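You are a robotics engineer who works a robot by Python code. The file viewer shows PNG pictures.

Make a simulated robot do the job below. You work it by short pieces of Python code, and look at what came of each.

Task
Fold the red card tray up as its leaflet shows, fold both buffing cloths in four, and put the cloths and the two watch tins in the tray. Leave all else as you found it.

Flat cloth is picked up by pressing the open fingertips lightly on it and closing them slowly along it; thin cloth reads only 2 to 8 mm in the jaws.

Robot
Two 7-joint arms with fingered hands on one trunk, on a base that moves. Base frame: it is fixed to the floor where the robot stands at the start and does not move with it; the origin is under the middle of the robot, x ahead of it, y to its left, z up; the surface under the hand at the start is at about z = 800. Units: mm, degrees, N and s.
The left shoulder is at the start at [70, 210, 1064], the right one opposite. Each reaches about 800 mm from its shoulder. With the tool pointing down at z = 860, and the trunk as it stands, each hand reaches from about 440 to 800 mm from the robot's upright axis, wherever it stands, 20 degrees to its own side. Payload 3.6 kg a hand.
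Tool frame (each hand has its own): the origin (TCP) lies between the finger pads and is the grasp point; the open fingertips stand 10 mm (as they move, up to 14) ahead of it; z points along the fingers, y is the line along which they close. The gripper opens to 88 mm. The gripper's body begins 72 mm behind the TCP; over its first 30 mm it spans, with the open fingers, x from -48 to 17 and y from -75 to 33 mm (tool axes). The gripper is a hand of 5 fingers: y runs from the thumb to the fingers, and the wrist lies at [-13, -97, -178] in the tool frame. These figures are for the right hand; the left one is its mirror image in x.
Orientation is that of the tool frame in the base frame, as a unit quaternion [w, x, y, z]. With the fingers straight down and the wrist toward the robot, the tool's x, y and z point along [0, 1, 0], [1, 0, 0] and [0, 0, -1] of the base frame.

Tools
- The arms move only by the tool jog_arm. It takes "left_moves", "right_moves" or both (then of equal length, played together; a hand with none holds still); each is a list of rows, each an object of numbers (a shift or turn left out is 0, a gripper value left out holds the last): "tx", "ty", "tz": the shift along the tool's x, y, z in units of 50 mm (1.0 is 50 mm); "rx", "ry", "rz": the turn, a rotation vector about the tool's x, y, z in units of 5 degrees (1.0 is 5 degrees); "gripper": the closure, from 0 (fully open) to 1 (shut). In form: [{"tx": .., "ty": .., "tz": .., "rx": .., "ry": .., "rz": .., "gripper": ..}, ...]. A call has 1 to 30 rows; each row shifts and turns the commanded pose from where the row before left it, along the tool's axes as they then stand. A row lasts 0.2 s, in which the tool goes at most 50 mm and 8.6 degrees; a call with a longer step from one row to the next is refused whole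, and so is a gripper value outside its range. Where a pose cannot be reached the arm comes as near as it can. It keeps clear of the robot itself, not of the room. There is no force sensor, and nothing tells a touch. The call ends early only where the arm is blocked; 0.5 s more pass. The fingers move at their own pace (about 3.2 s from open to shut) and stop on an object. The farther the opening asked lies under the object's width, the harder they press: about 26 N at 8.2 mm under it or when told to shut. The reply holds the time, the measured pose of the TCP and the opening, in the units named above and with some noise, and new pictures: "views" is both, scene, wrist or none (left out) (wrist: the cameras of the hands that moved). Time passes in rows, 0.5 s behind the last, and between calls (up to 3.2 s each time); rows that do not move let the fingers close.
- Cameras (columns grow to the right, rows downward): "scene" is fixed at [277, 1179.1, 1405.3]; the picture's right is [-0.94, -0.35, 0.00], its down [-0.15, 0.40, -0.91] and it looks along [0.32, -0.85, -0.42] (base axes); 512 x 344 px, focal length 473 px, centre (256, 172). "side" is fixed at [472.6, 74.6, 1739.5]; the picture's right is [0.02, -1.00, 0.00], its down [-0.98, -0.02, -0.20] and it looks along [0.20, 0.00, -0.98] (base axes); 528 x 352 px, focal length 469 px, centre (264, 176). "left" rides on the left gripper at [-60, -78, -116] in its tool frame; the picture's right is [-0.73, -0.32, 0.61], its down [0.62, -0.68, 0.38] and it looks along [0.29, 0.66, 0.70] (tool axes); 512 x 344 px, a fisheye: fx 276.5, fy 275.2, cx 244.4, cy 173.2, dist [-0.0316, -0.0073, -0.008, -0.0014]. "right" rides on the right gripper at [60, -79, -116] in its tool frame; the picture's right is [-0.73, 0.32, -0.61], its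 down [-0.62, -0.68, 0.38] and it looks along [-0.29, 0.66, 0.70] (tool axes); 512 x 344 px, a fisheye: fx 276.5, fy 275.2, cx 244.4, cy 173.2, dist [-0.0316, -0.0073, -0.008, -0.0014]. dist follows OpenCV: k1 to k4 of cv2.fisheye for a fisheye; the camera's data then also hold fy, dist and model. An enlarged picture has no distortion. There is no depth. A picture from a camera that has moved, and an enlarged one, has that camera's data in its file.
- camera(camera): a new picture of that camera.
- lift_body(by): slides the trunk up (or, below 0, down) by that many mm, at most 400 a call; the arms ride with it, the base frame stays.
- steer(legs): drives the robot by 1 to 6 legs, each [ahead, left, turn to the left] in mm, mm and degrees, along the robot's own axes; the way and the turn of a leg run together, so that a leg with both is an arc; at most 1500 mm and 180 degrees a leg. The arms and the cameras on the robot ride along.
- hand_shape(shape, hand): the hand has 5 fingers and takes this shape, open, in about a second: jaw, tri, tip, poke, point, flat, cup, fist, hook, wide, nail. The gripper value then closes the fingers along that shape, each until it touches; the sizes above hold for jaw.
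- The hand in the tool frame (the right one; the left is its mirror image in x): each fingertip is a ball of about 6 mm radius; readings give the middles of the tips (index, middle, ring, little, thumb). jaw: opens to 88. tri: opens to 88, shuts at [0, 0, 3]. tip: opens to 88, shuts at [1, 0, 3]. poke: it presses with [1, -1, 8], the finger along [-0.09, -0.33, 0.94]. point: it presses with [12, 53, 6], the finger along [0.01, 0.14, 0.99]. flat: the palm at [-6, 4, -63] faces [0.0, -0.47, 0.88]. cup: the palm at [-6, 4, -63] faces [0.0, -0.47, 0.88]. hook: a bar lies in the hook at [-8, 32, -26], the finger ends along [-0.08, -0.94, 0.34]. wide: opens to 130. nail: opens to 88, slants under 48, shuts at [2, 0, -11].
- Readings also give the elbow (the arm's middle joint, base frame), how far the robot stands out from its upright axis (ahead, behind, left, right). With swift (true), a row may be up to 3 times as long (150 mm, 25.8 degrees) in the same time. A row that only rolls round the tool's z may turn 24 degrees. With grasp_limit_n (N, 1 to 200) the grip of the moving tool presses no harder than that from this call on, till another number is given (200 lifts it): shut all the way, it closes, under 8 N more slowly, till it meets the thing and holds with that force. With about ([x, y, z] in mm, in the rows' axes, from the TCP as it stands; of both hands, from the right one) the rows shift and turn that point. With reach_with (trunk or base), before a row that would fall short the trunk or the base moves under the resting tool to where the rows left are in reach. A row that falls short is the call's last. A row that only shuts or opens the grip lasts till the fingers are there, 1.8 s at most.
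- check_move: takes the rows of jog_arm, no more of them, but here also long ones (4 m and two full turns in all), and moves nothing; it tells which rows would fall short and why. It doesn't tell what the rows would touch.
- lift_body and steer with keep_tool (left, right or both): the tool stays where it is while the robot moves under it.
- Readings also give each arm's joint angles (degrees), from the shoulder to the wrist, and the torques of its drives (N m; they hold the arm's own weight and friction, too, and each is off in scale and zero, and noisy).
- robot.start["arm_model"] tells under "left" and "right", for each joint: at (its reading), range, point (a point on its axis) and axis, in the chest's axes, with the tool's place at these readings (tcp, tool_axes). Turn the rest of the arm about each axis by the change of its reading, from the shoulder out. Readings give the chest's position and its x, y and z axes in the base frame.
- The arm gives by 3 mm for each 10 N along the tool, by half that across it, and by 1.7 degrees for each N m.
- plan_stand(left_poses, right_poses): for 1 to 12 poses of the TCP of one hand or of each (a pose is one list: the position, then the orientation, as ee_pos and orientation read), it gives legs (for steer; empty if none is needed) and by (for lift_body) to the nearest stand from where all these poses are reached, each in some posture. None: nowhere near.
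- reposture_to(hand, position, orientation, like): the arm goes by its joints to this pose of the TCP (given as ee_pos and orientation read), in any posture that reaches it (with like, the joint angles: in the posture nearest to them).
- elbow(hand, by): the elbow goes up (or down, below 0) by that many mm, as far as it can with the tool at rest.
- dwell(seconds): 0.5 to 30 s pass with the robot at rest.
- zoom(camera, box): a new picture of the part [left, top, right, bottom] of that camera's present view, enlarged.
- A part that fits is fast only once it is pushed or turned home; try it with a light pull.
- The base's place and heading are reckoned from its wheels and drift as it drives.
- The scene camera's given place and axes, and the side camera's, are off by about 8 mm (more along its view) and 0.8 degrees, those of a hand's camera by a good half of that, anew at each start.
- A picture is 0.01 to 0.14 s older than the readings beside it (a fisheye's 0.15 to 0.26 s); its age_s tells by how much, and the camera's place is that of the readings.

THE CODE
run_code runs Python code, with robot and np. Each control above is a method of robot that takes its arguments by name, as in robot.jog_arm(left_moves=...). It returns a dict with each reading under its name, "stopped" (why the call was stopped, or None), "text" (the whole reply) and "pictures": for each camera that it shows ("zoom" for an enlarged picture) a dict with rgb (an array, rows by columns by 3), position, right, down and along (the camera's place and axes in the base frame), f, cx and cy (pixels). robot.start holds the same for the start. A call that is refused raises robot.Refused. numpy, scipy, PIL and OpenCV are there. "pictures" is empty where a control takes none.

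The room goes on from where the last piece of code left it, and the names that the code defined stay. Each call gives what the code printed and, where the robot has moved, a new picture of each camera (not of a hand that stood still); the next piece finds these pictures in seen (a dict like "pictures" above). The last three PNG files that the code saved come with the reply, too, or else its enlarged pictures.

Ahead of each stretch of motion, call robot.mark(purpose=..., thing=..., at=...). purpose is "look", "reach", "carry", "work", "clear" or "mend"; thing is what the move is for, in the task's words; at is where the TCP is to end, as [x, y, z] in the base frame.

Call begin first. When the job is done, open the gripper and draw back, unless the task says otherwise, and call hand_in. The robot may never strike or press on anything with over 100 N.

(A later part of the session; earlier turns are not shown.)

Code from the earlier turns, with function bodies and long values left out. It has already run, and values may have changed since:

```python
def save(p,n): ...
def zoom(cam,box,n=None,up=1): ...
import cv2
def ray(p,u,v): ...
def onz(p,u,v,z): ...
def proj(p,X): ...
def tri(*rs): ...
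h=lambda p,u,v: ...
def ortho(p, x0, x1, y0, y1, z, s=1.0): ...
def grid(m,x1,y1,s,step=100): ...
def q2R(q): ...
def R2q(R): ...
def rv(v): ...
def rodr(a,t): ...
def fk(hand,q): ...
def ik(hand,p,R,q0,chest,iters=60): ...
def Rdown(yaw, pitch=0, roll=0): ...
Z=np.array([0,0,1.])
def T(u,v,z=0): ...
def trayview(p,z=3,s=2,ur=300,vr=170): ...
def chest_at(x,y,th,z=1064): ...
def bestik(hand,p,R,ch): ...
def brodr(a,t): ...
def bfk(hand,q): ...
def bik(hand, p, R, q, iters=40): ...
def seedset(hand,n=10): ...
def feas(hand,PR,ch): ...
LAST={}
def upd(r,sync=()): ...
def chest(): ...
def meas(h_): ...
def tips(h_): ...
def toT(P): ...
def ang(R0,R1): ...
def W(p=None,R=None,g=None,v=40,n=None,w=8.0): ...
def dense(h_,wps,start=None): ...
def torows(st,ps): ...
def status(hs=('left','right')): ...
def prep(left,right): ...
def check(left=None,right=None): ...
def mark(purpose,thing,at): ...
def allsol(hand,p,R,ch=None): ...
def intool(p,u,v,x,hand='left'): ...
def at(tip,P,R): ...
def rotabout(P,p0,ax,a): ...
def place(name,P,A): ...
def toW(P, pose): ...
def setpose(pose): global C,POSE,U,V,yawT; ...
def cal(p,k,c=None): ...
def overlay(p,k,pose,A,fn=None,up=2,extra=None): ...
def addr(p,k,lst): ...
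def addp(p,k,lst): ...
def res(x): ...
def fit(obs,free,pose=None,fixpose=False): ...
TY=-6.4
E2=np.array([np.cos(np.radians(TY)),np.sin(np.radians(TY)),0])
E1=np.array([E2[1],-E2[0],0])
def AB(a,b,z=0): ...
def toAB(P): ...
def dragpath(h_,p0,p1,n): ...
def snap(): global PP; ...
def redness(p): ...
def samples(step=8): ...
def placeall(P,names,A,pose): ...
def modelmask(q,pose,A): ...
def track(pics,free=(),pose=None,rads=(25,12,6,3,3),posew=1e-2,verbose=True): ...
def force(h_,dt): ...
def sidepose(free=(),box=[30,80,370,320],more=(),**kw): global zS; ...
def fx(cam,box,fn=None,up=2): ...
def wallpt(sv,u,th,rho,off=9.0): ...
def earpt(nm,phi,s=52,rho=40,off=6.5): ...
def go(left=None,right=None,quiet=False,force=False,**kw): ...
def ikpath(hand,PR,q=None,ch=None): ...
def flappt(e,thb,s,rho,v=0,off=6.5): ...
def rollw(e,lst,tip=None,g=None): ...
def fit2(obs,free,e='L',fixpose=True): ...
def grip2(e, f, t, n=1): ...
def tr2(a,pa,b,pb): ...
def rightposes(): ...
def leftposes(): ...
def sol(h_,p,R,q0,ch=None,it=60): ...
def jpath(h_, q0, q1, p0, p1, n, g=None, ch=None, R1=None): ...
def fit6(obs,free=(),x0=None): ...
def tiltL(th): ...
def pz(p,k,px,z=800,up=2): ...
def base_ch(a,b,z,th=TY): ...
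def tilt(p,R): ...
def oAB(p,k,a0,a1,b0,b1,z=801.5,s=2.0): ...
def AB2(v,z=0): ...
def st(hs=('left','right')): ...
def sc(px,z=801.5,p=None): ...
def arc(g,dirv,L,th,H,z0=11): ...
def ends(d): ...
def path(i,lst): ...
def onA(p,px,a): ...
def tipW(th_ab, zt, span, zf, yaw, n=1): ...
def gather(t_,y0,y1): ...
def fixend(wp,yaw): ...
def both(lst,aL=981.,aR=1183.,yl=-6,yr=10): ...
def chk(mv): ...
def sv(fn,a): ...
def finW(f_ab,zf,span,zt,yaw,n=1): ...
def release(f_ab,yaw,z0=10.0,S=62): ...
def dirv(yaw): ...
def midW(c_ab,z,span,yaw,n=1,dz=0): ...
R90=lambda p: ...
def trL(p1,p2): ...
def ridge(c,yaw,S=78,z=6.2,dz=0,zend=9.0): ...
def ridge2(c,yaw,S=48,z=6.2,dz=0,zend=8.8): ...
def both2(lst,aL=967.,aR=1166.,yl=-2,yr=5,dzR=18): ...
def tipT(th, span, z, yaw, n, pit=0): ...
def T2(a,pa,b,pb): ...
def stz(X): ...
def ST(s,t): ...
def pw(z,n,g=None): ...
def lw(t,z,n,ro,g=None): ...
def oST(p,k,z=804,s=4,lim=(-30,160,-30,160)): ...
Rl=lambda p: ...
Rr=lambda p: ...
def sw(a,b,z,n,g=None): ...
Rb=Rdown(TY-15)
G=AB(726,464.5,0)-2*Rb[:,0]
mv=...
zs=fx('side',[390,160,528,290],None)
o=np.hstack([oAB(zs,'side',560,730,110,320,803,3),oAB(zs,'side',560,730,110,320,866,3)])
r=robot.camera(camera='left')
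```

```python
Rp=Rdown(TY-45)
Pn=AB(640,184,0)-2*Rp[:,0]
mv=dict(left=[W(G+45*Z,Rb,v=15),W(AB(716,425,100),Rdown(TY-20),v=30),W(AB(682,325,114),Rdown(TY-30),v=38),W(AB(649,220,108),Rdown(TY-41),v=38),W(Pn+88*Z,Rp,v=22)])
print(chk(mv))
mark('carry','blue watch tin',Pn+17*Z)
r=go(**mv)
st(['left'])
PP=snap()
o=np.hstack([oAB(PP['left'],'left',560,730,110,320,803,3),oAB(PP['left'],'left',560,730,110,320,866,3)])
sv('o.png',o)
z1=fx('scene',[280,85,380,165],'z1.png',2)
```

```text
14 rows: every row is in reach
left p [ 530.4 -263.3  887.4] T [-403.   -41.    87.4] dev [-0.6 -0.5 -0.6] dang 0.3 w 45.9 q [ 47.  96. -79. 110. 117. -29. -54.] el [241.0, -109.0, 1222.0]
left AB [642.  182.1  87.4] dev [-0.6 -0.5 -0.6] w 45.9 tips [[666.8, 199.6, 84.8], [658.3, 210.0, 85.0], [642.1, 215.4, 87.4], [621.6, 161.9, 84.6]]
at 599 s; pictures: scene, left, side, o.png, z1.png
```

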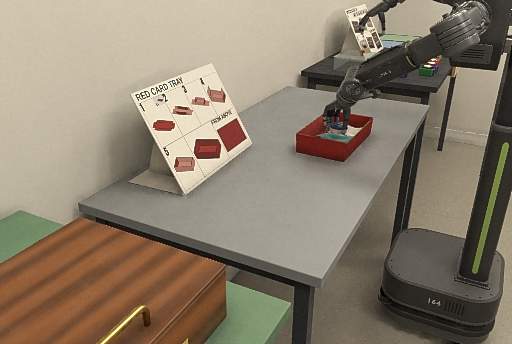

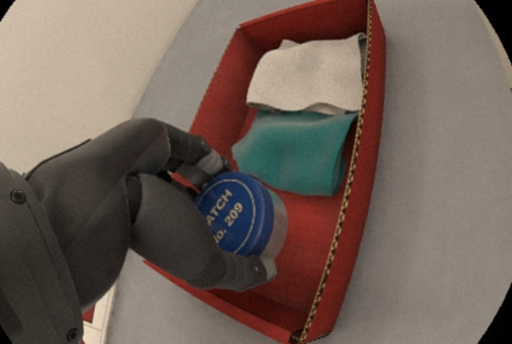

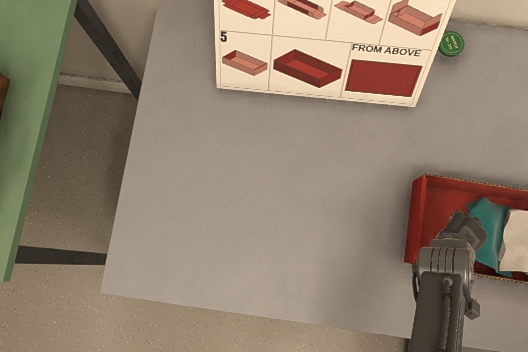

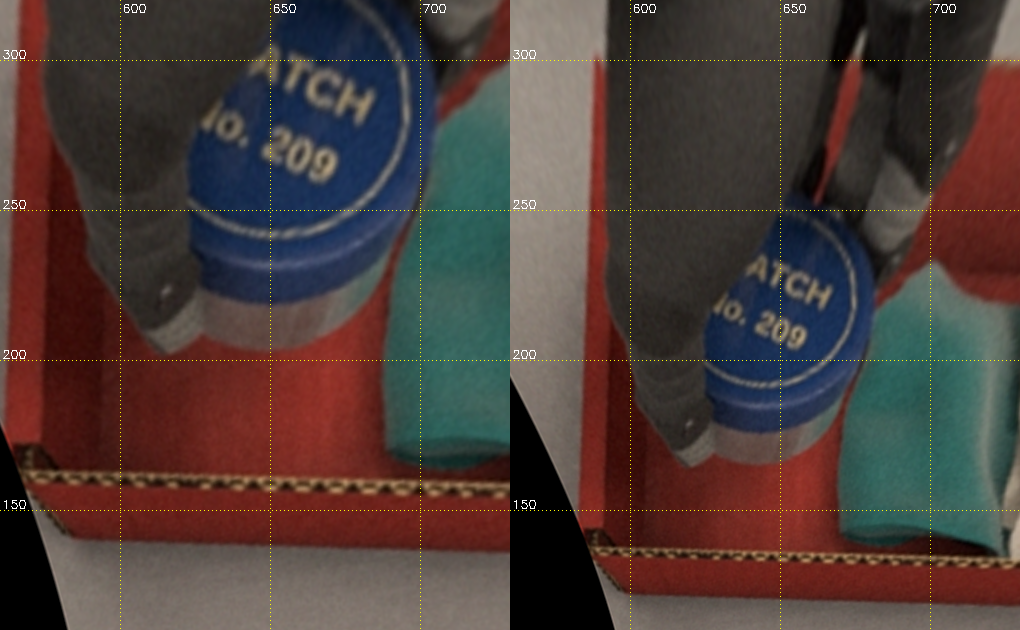

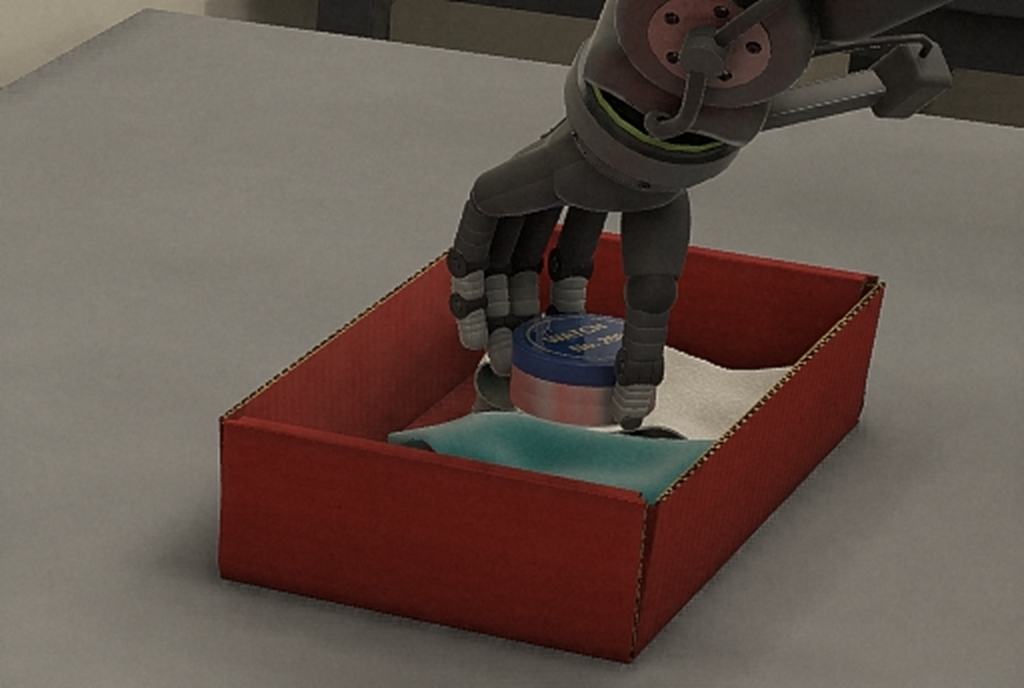

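```python
mark('carry','blue watch tin',Pn+15.5*Z)
r=go(left=[W(Pn+32*Z,Rp,v=20),W(Pn+15.5*Z,Rp,v=7),W(n=1)])
st(['left'])
mark('clear','blue watch tin',Pn+15.5*Z)
r=go(left=[W(g=0.31,n=1),W(g=0.31,n=2)])
st(['left'])
zl=zoom('left',[130,100,350,320],'zl.png',1.5)
```

```text
left p [ 530.6 -263.3  815. ] T [-403.   -40.8   15. ] dev [-0.4 -0.5 -0.5] dang 0.3 w 45.9 q [ 42.  88. -83. 101. 124. -22. -66.] el [268.0, -115.0, 1187.0]
left AB [642.  182.3  15. ] dev [-0.4 -0.5 -0.5] w 45.9 tips [[666.9, 200.0, 12.5], [658.3, 210.2, 12.6], [642.1, 215.6, 15.1], [621.6, 162.1, 12.2]]
left p [ 530.6 -263.3  815.2] T [-403.   -40.8   15.2] dev [-0.4 -0.5 -0.3] dang 0.2 w 64.5 q [ 42.  88. -83. 101. 124. -22. -66.] el [268.0, -115.0, 1187.0]
left AB [642.  182.3  15.2] dev [-0.4 -0.5 -0.3] w 64.5 tips [[672.0, 204.5, 11.5], [662.2, 215.2, 11.4], [650.5, 224.2, 15.0], [614.8, 156.0, 12.4]]
at 602 s; pictures: scene, left, side, zl.png
```

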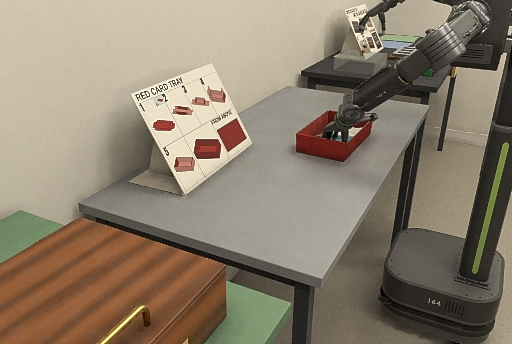

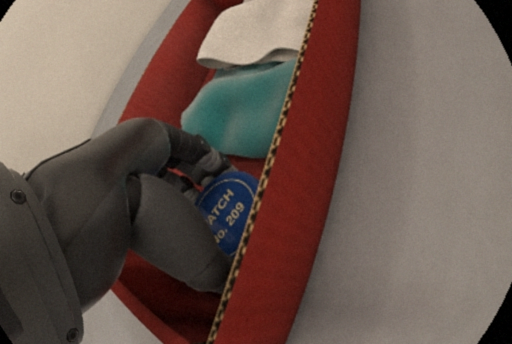

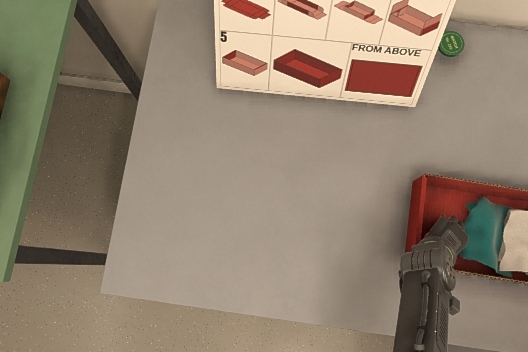

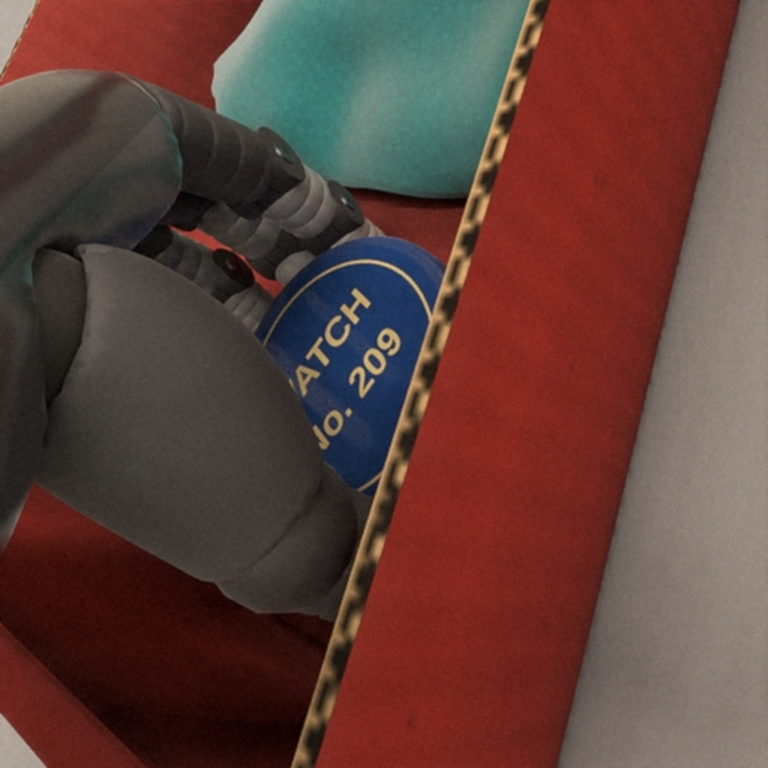

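```python
H=AB(700,430,125)
mv=dict(left=[W(Pn+45*Z,Rp,v=14),W(Pn+92*Z,Rp,v=25),W(AB(660,260,128),Rdown(TY-30),0.15,v=38),W(H,Rdown(TY-5),0.1,v=42)])
print(chk(mv))
for ch in (base_ch(1035,-204,1217),base_ch(950,-187,1217),base_ch(860,-170,1217),base_ch(860,-170,1140),base_ch(860,-170,1070)):
    m,q,el=feas('left',[(H,Rdown(TY-5))],ch); print(m.round(0),q.round(0),toAB(el).round(0))
mark('clear','blue watch tin',Pn+92*Z)
go(left=mv['left'][:2],quiet=True)
mark('reach','green watch tin',H)
go(left=mv['left'][2:])
x,y,th=LAST['robot x, y, heading']; d=AB(860,-170)[:2]-np.array([x,y]); c,s=np.cos(np.radians(th)),np.sin(np.radians(th))
leg=[float(c*d[0]+s*d[1]),float(-s*d[0]+c*d[1]),0.]; print(leg)
z1=fx('side',[390,150,528,300],'z1.png',2)
```

```text
13 rows: every row is in reach
[37.] [[  89.   54. -110.   78.   74.  -36.   31.]] [[595.  73. 403.]]
[36.] [[  85.   50. -104.   89.   58.  -45.   51.]] [[524. 103. 392.]]
[26.] [[ 81.  42. -98.  95.  48. -55.  64.]] [[467. 146. 375.]]
[26.] [[  99.   43. -109.   99.   61.  -55.   64.]] [[465. 147. 369.]]
[25.] [[ 112.   42. -114.   99.   73.  -56.   60.]] [[469. 138. 353.]]
left p [ 769.6 -349.5  924.2] T [-469.   204.6  124.2] dev [-0.7 -0.9 -0.8] dang 0.3 w 80.9 q [ 64.  55. -72.  80.  62. -50.  24.] el [409.0, -201.0, 1139.0]
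[33.459349569036945, 175.41097801772617, 0.0]
at 606 s; pictures: scene, left, side, z1.png
```

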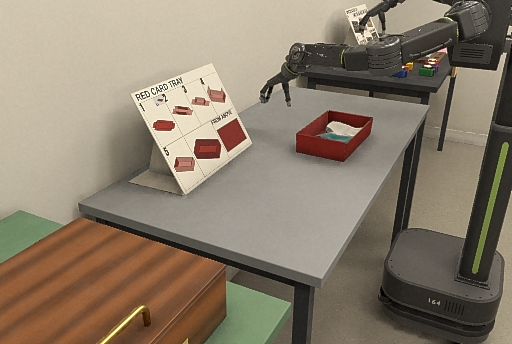

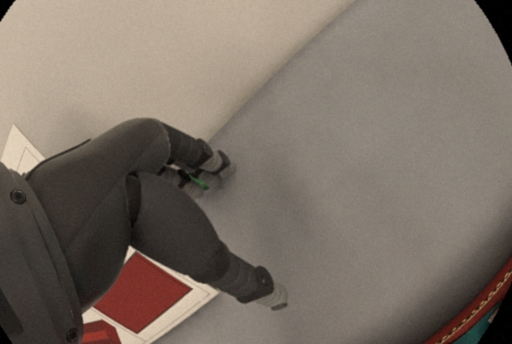

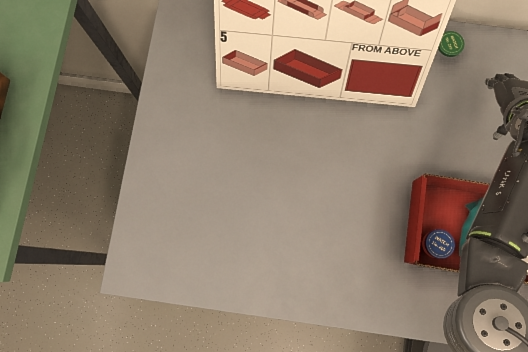

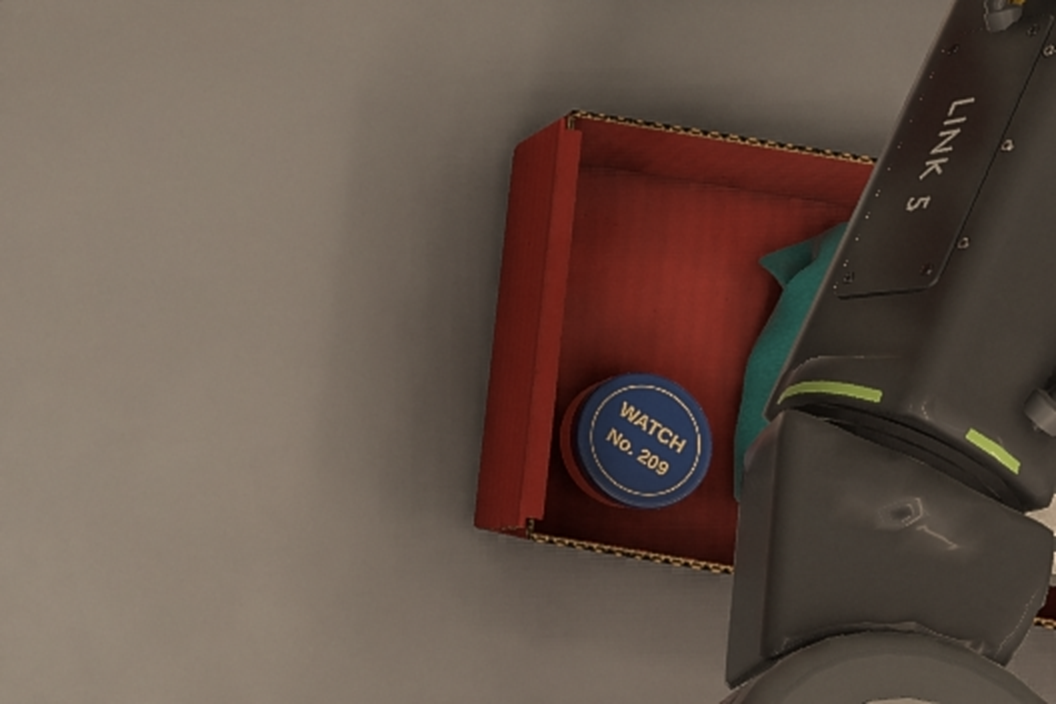

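```python
mark('reach','green watch tin',H)
r=robot.steer(legs=[leg],keep_tool='left'); upd(r,('left','right')); print(r['stopped'],r['robot x, y, heading'],r['chest position'])
st()
assert not r['stopped']
r=robot.lift_body(by=1070-r['chest position'][2],keep_tool='left'); upd(r,('left','right')); print(r['stopped'],r['robot x, y, heading'],r['chest position'])
st(); print(toAB(LAST['left_elbow']),toAB(LAST['right_elbow']),LAST['left_joint angles'])
```

```text
None [159.7, -445.7, -7.1] [164.0, -446.4, 1216.7]
left AB [703.1 430.6 124.3] dev [0. 0. 0.] w 80.9 tips [[712.5, 475.4, 119.9], [698.2, 475.6, 120.3], [684.7, 477.2, 124.9], [699.3, 384.8, 121.3]]
right AB [1026.   275.2  310.1] dev [0. 0. 0.] w 72.8 tips [[1006.6, 312.1, 306.1], [1020.5, 316.5, 306.0], [1033.0, 322.1, 309.7], [1041.2, 236.0, 306.9]]
None [159.7, -445.8, -7.1] [164.0, -446.5, 1069.9]
left AB [703.2 430.6 124.5] dev [0. 0. 0.] w 80.9 tips [[712.5, 475.4, 120.1], [698.3, 475.6, 120.5], [684.8, 477.2, 125.1], [699.4, 384.8, 121.5]]
right AB [1026.2  275.2  163.7] dev [0. 0. 0.] w 72.8 tips [[1006.9, 312.1, 159.7], [1020.8, 316.5, 159.6], [1033.2, 322.2, 163.3], [1041.4, 236.0, 160.5]]
[467.4 148.  230. ] [1335.2   64.2  308. ] [77.9, 43.1, -67.5, 100.5, 55.5, -81.0, 48.5]
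at 614 s; pictures: scene, right, side
```

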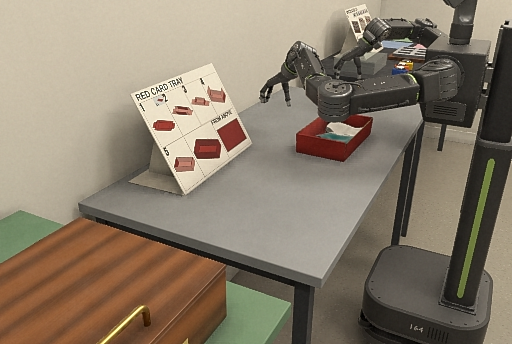

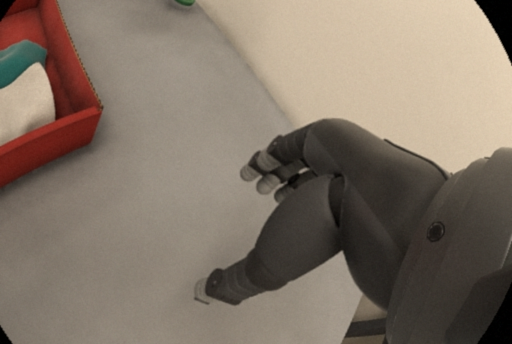

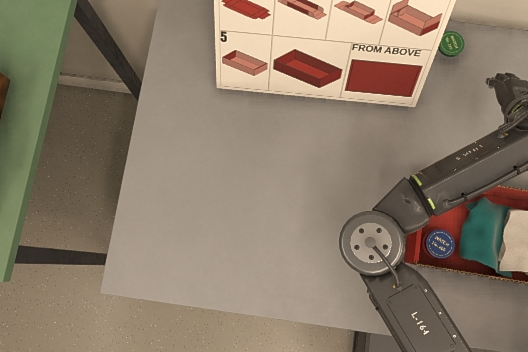

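```python
Rg=Rdown(TY+15,7)
print(chk(dict(left=[W(AB(680,520,105),Rdown(TY+8,5),v=32),W(AB(655,592,75),Rg,v=25),W(AB(641,609,45),Rg,v=20),W(AB(641,609,15),Rg,v=12)])))
mv=dict(left=[W(AB(682,520,105),Rdown(TY+8,5),0.1,v=32),W(AB(657,590,75),Rg,v=25)])
mark('reach','green watch tin',AB(641,609,15))
go(**mv)
st(['left']); print(toAB(LAST['left_elbow']))
PP=snap()
o1=oAB(PP['left'],'left',560,720,540,680,827,5); sv('o1.png',o1)
sv('b.png',np.hstack([cv2.resize(PP['left']['rgb'],(1024,688)),cv2.resize(PP['right']['rgb'],(1024,688))]))
z1=fx('side',[400,0,528,130],'z1.png',2)
```

```text
12 rows: every row is in reach
left p [ 934.7 -323.2  875. ] T [-429.1  366.9   75. ] dev [0.6 0.5 0. ] dang 0.4 w 80.9 q [ 83.  23. -81.  51.  48. -60.  51.] el [557.0, -186.0, 1040.0]
left AB [656.5 590.6  75. ] dev [0.6 0.5 0. ] w 80.9 tips [[650.1, 636.1, 76.2], [636.6, 631.4, 76.4], [623.6, 627.8, 81.1], [668.2, 546.9, 66.4]]
[562.2 199.9 240. ]
at 616 s; pictures: scene, left, side, o1.png, z1.png
```

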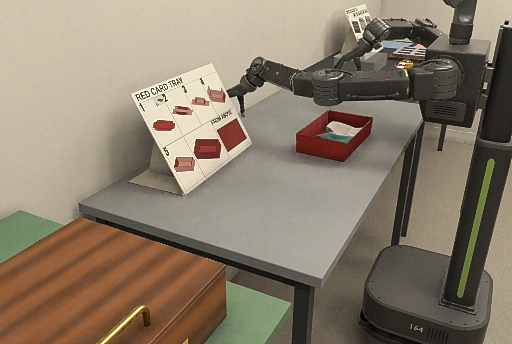

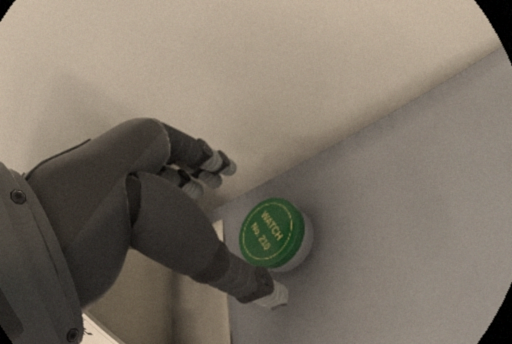

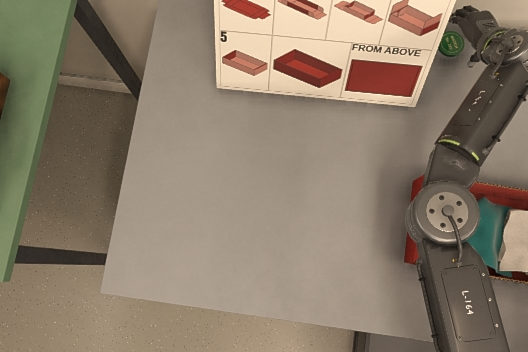

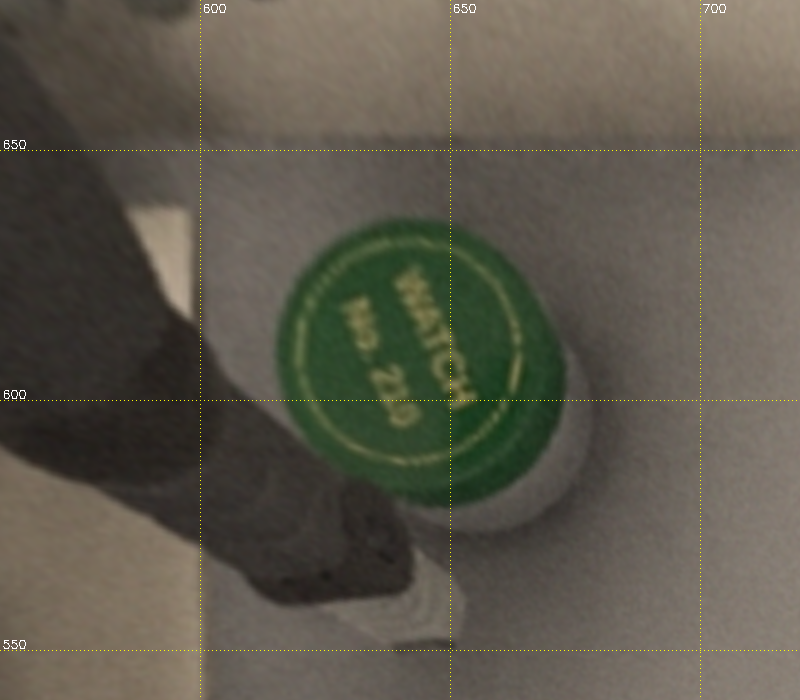

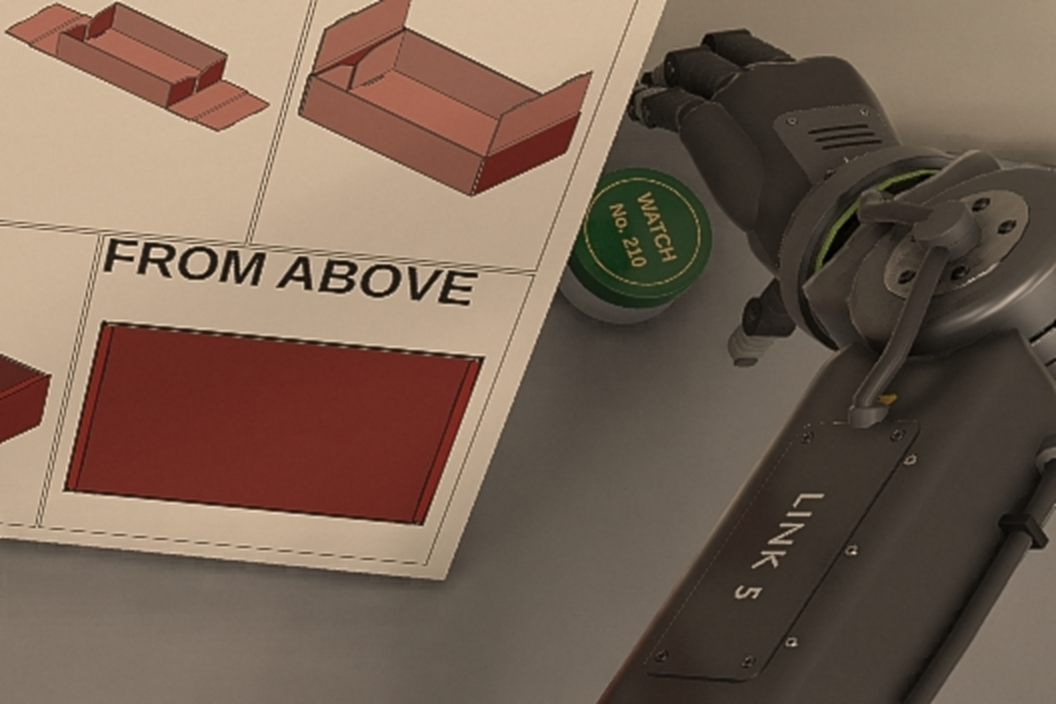

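```python
Rg=Rdown(TY+10,5)
G2=AB(641.7,609.5,0)-2*Rg[:,0]
mv=dict(left=[W(G2+46*Z,Rg,0.12,v=18),W(G2+14.5*Z,Rg,0.16,v=11),W(g=0.16,n=1),W(g=0.58,n=2),W(g=0.58,n=4)])
print(chk(mv))
mark('reach','green watch tin',G2+14.5*Z)
r=go(**mv,grasp_limit_n=15)
st(['left']); print(toAB(LAST['left_elbow']),LAST['left_fingertips'])
zl=zoom('left',[130,100,350,320],'zl.png',1.5)
```

```text
13 rows: every row is in reach
left p [ 956.5 -312.   814.1] T [-416.1  387.7   14.1] dev [ 1.2  0.6 -0.4] dang 0.1 w 46.2 q [ 79.  15. -77.  29.  54. -47.  33.] el [559.0, -232.0, 1017.0]
left AB [642.9 611.   14.1] dev [ 1.2  0.6 -0.4] w 46.2 tips [[641.8, 643.9, 13.2], [628.7, 642.7, 13.3], [615.1, 633.7, 16.6], [648.4, 585.2, 8.6]]
[607.7 207.  217. ] [[-4.6, 32.4, 3.8], [8.5, 33.5, 3.8], [23.4, 27.3, -0.1], [34.5, 29.1, -10.1], [-0.9, -26.7, 3.1]]
at 621 s; pictures: scene, left, side, zl.png
```

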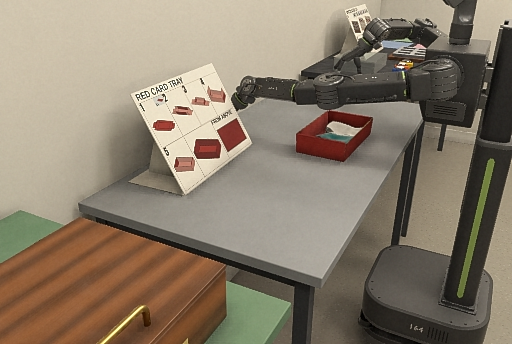

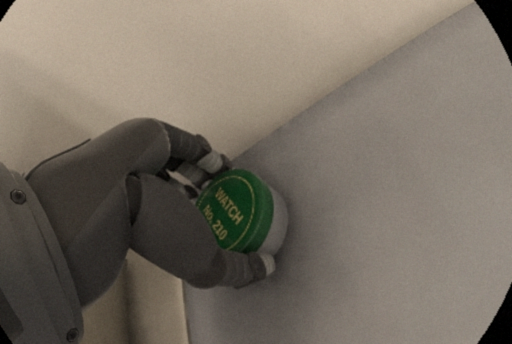

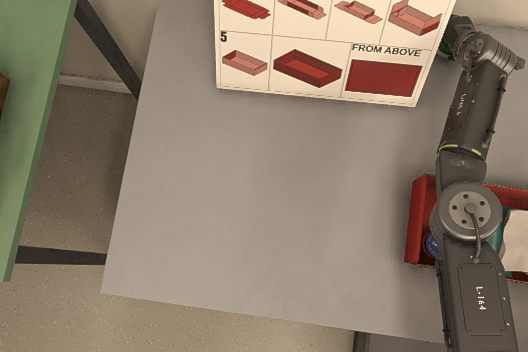

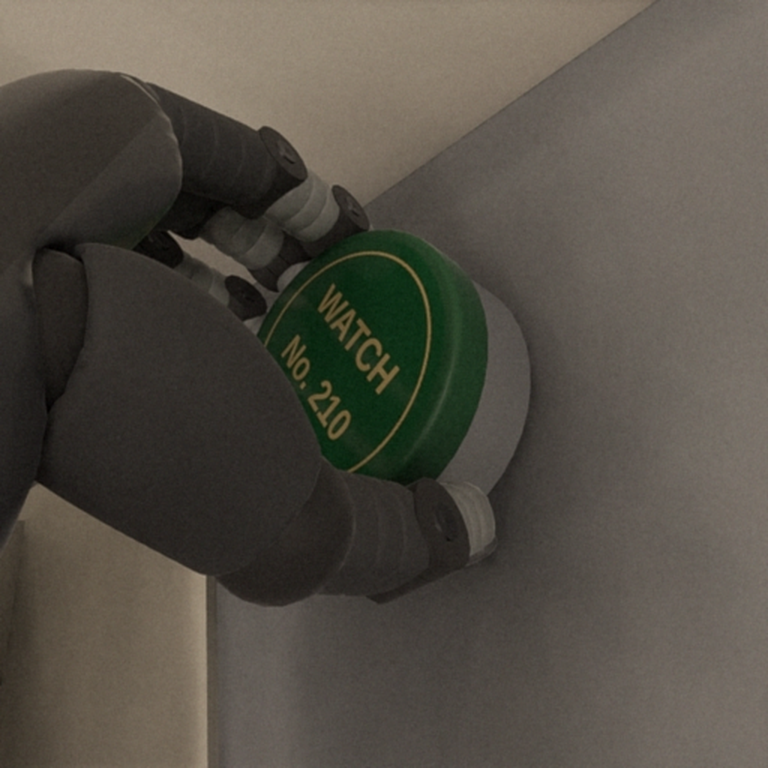

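```python
Rq=Rdown(TY-85,5)
off=np.array([2,3,0.])
Pf=AB(654,246,0)-(Rq@off)*np.array([1,1,0])
mv=dict(left=[W(AB(648,604,42),Rg,v=14),W(AB(672,555,90),Rdown(TY+4,5),v=28),W(AB(684,460,112),Rdown(TY-16,5),v=36),W(AB(672,350,114),Rdown(TY-50,5),v=36),W(AB(656,268,106),Rdown(TY-78,5),v=30),W(Pf+90*Z,Rq,v=18)])
print(chk(mv)); print(chk(dict(left=mv['left']+[W(Pf+17*Z,Rq,v=20)])))
ch=(np.array(LAST['chest position']),np.array(LAST['chest axes']).T)
m,q,el=feas('left',[(w['p'],w['R']) for w in mv['left']]+[(Pf+17*Z,Rq)],ch); print(m.round(0)); print(q.round(0)); print(toAB(el).round(0))
```

```text
20 rows: every row is in reach
24 rows: every row is in reach
[31. 32. 35. 33. 26. 24. 28.]
[[  92.   17. -116.   36.   84.  -41.   42.]
 [  99.   30. -109.   65.   70.  -49.   53.]
 [ 106.   46. -111.   95.   73.  -46.   43.]
 [ 105.   65. -106.  111.   99.  -44.   -7.]
 [ 100.   74. -101.  116.  121.  -55.  -46.]
 [ -42.  113.   30.  118.  140.  -45.  -68.]
 [  86.   75. -102.  116.  119.  -49.  -60.]]
[[596. 210. 267.]
 [531. 187. 303.]
 [455. 135. 326.]
 [392.  63. 302.]
 [370.  22. 285.]
 [381.  19. 354.]
 [369.  19. 257.]]
at 621 s; pictures: scene, side
```

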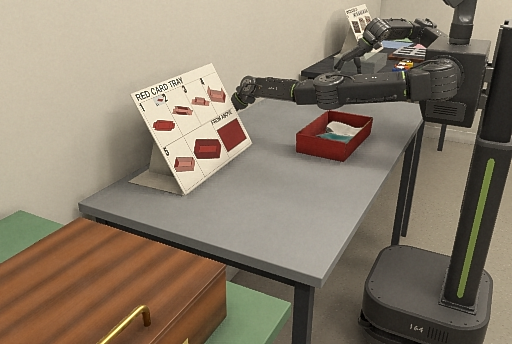

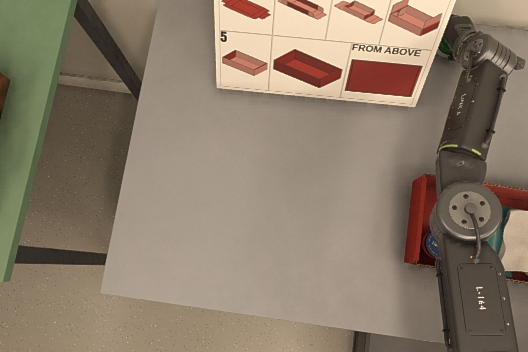

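```python
mark('carry','green watch tin',Pf+17*Z)
r=go(**mv)
st(['left']); print(toAB(LAST['left_elbow']),LAST['left_fingertips'])
PP=snap()
o=np.hstack([oAB(PP['left'],'left',560,730,110,320,803,3),oAB(PP['left'],'left',560,730,110,320,830,3),oAB(PP['left'],'left',560,730,110,320,866,3)])
sv('o.png',o)
z1=fx('scene',[280,85,380,165],'z1.png',2)
z2=fx('side',[390,150,528,300],'z2.png',2)
```

```text
left p [ 591.1 -278.4  889.2] T [-413.    20.8   89.2] dev [ 0.5  0.9 -0.8] dang 0.2 w 45.9 q [ 68.  76. -67. 118. 116. -64. -50.] el [389.0, 31.0, 1043.1]
left AB [650.2 244.1  89.2] dev [ 0.5  0.9 -0.8] w 45.9 tips [[682.5, 241.8, 89.3], [682.3, 255.9, 88.7], [674.3, 270.1, 91.3], [622.3, 242.1, 84.5]]
[365.3   8.8 243.1] [[-5.1, 31.8, 2.7], [9.0, 32.8, 3.4], [23.8, 26.3, 0.3], [34.5, 29.1, -10.1], [0.4, -28.3, 2.2]]
at 626 s; pictures: scene, left, side, o.png, z1.png, z2.png
```

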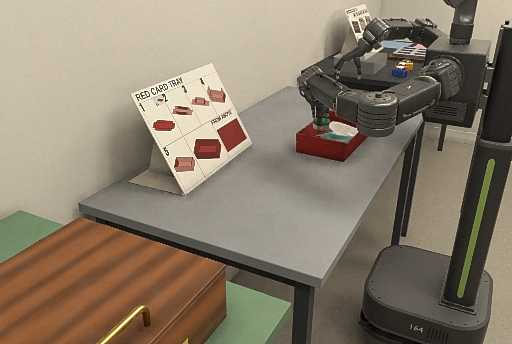

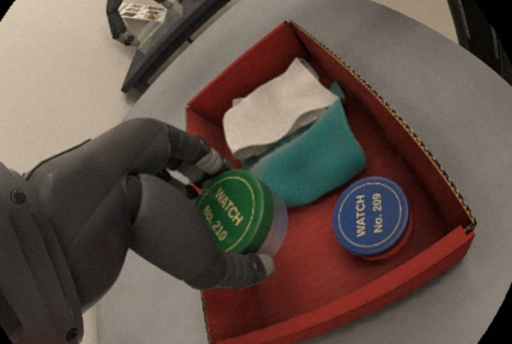

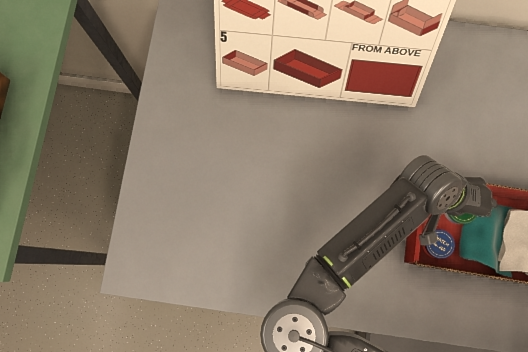

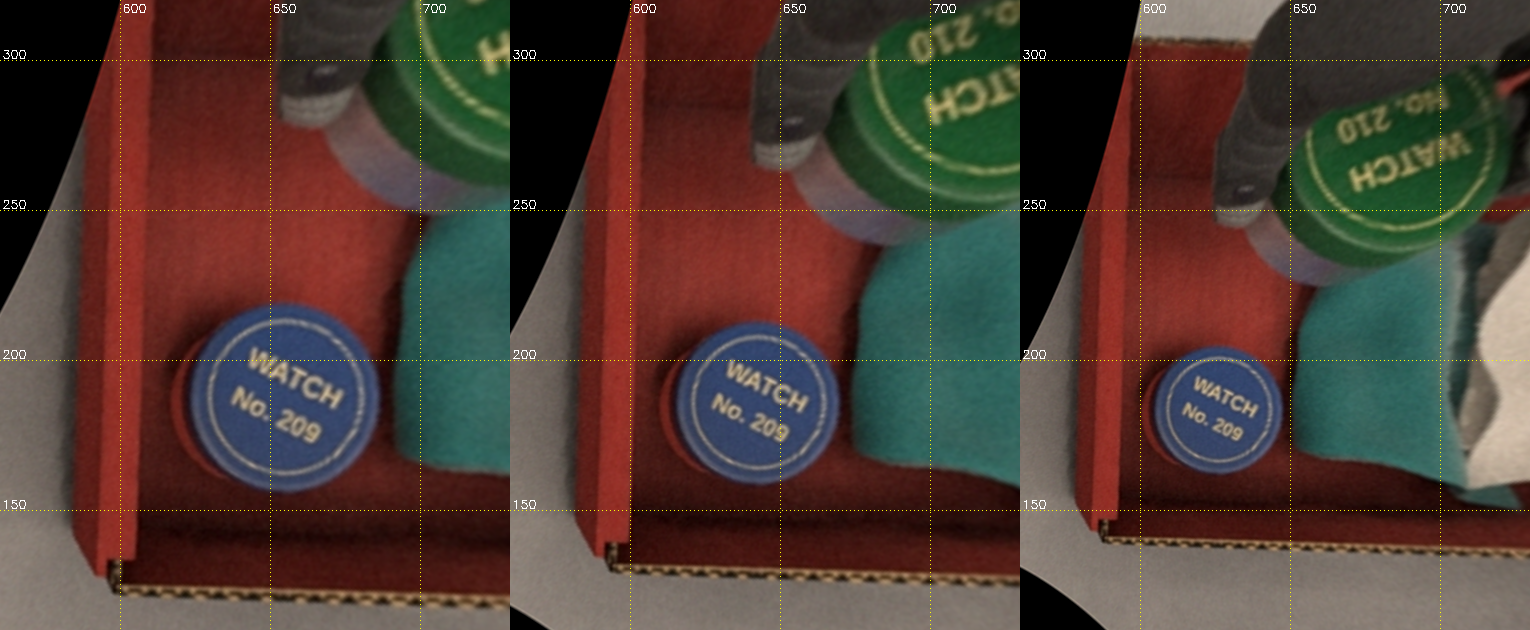

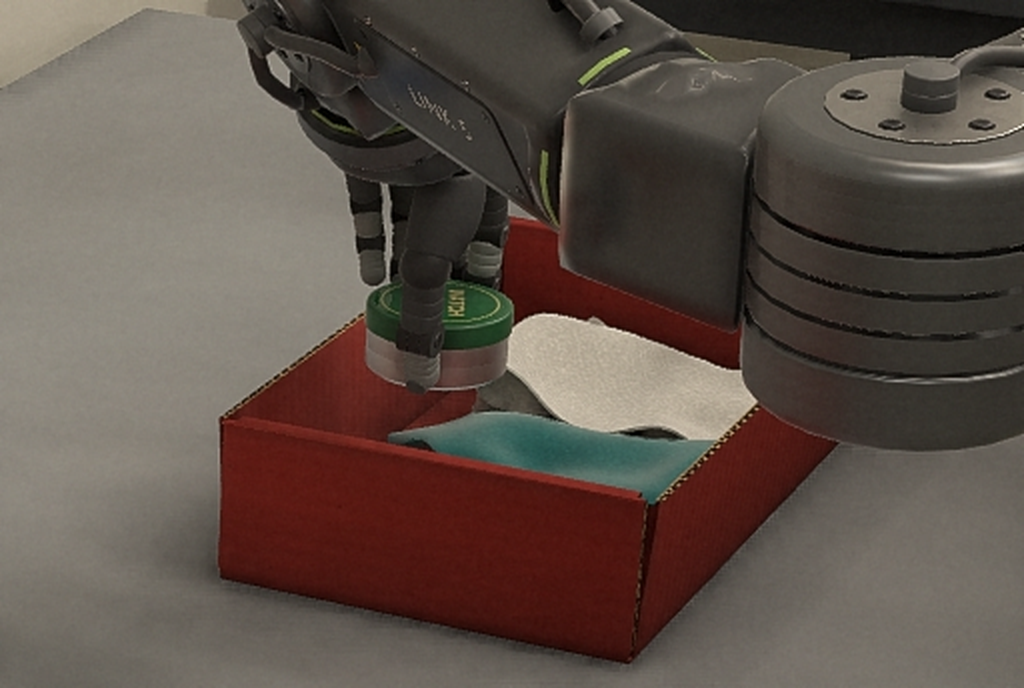

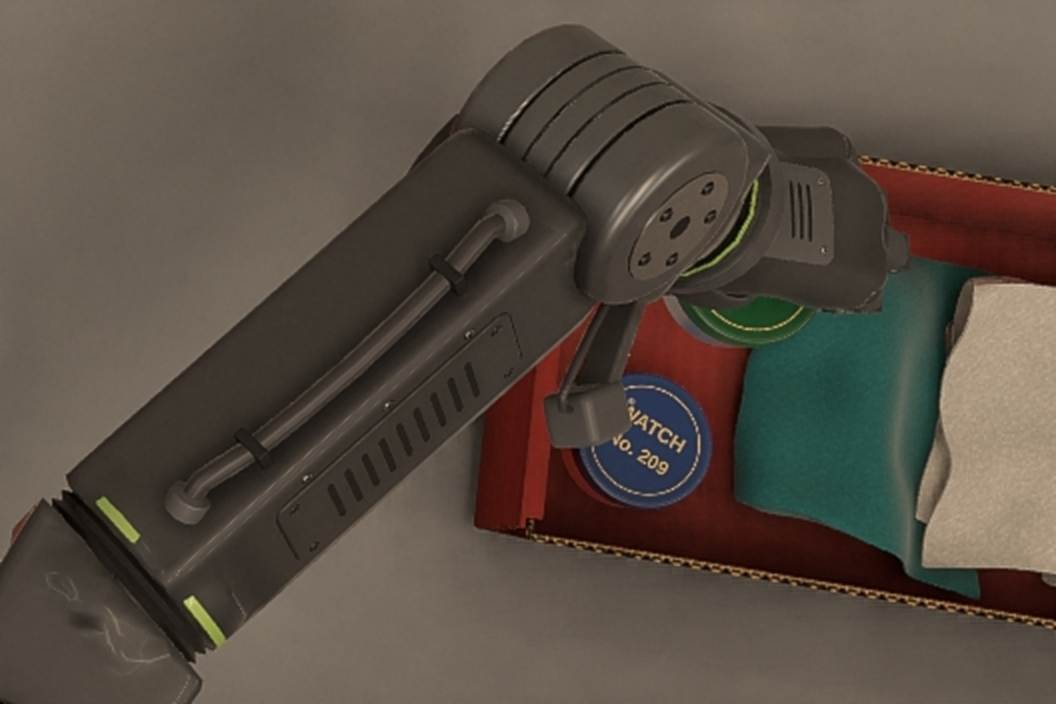

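```python
Pf2=Pf+1.5*E1+2*E2
mv=dict(left=[W(Pf2+34*Z,Rq,v=20),W(Pf2+17.5*Z,Rq,v=7),W(n=1)])
mark('carry','green watch tin',Pf2+17.5*Z)
r=go(**mv)
st(['left']); print(toAB(LAST['left_elbow']))
mark('clear','green watch tin',Pf2+17.5*Z)
r=go(left=[W(g=0.35,n=1),W(g=0.35,n=2)])
st(['left']); print(LAST['left_fingertips'])
z1=fx('scene',[280,85,380,165],'z1.png',2)
zl=zoom('left',[130,100,380,330],'zl.png',1.5)
```

```text
left p [ 593.1 -279.9  817.2] T [-414.3   22.9   17.2] dev [ 0.6  1.1 -0.3] dang 0.2 w 45.6 q [ 62.  74. -74. 116. 112. -55. -56.] el [392.0, 27.0, 1026.0]
left AB [651.5 246.3  17.2] dev [ 0.6  1.1 -0.3] w 45.6 tips [[683.7, 243.9, 17.3], [682.2, 257.8, 17.2], [675.6, 272.2, 19.3], [624.7, 242.8, 12.4]]
[368.9  12.2 226. ]
left p [ 593.  -280.2  817. ] T [-414.6   22.8   17. ] dev [ 0.5  0.8 -0.5] dang 0.2 w 57.7 q [ 62.  74. -74. 116. 112. -55. -56.] el [392.0, 27.0, 1026.0]
left AB [651.8 246.2  17. ] dev [ 0.5  0.8 -0.5] w 57.7 tips [[687.2, 244.2, 16.8], [685.7, 258.1, 17.6], [684.5, 271.7, 20.6], [616.0, 243.1, 12.1]]
[[-5.0, 34.9, 3.3], [9.0, 34.7, 2.5], [22.6, 34.9, -0.5], [36.0, 34.5, -10.0], [0.0, -36.2, 1.7]]
at 629 s; pictures: scene, left, side, z1.png, zl.png
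```

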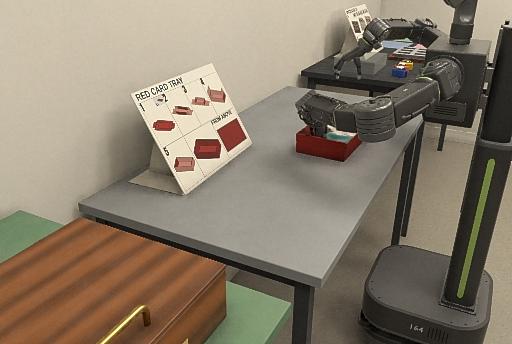

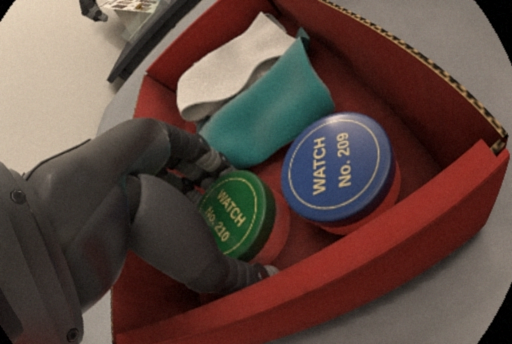

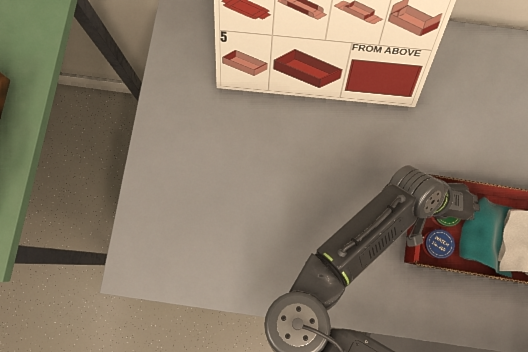

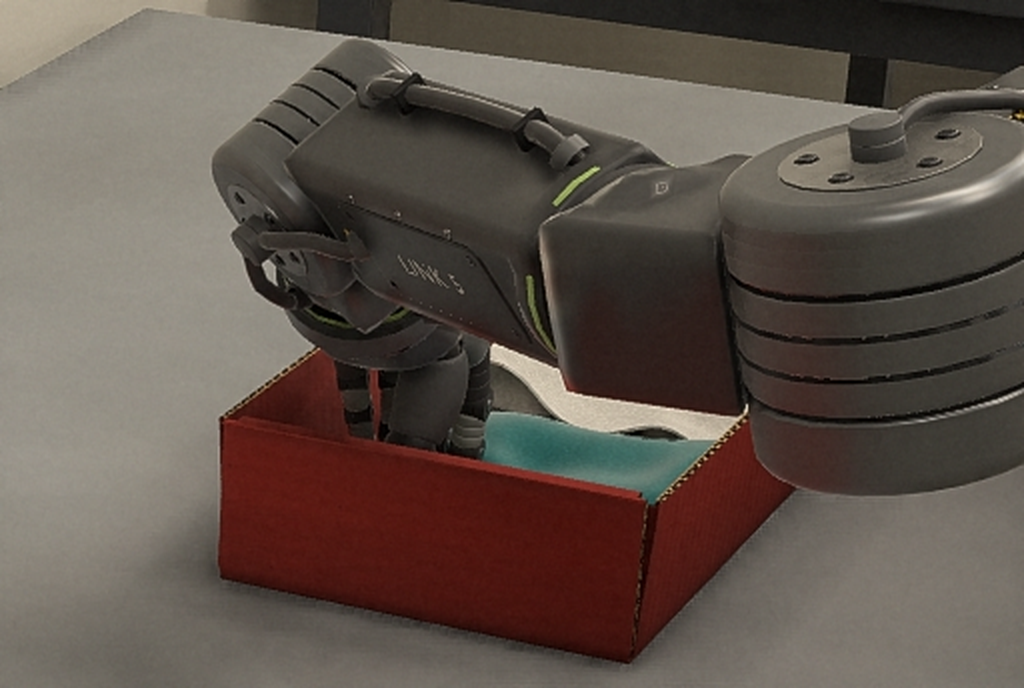

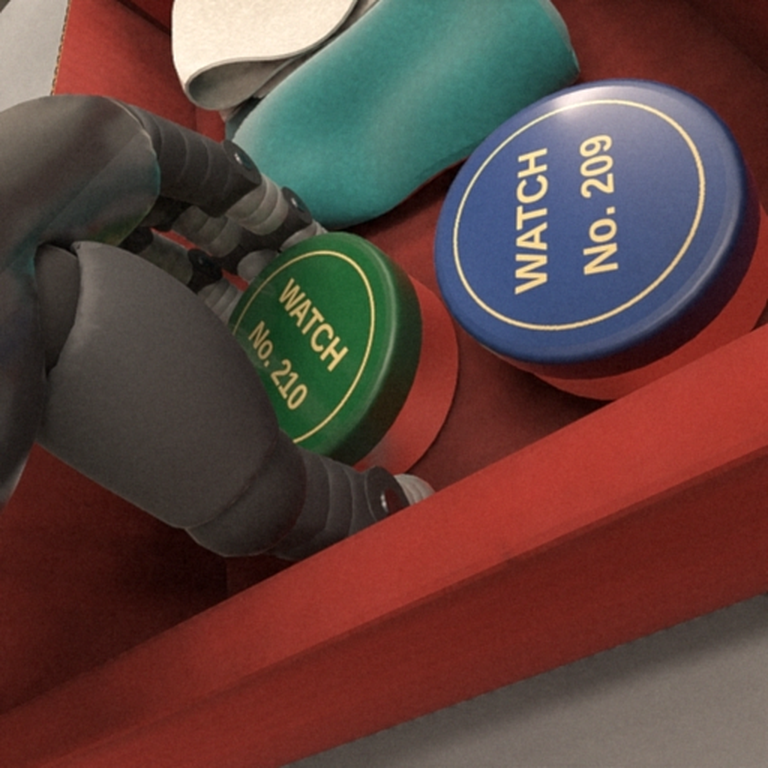

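```python
E=AB(590,225,200)
mv=dict(left=[W(Pf2+1.5*E1+46*Z,Rq,v=12),W(Pf2+1.5*E1+95*Z,Rq,v=25),W(E,Rdown(TY-72,3),0.0,v=35)])
print(chk(mv))
mark('clear','green watch tin',E)
go(**mv)
st()
PP=snap()
sv('b.png',np.hstack([cv2.resize(PP['left']['rgb'],(1024,688)),cv2.resize(PP['right']['rgb'],(1024,688))]))
z1=fx('scene',[285,95,380,165],'z1.png',2)
z2=fx('side',[390,150,528,300],'z2.png',2)
```

```text
9 rows: every row is in reach
left p [ 579.7 -215.3  999.7] T [-351.     4.2  199.7] dev [ 0.9  1.1 -0.3] dang 0.2 w 86.8 q [ 78.  86. -58. 118. 123. -76. -36.] el [342.0, 50.0, 1076.0]
left AB [588.8 225.7 199.7] dev [ 0.9  1.1 -0.3] w 86.8 tips [[636.2, 235.8, 199.6], [633.8, 250.0, 199.1], [629.3, 263.0, 202.2], [541.6, 210.4, 195.3]]
right AB [1025.6  275.2  163. ] dev [ 0.1  0.6 -0.7] w 72.8 tips [[1006.3, 312.2, 159.0], [1020.2, 316.6, 158.9], [1032.6, 322.2, 162.6], [1040.8, 236.1, 159.8]]
at 631 s; pictures: scene, left, side, z1.png, z2.png
```

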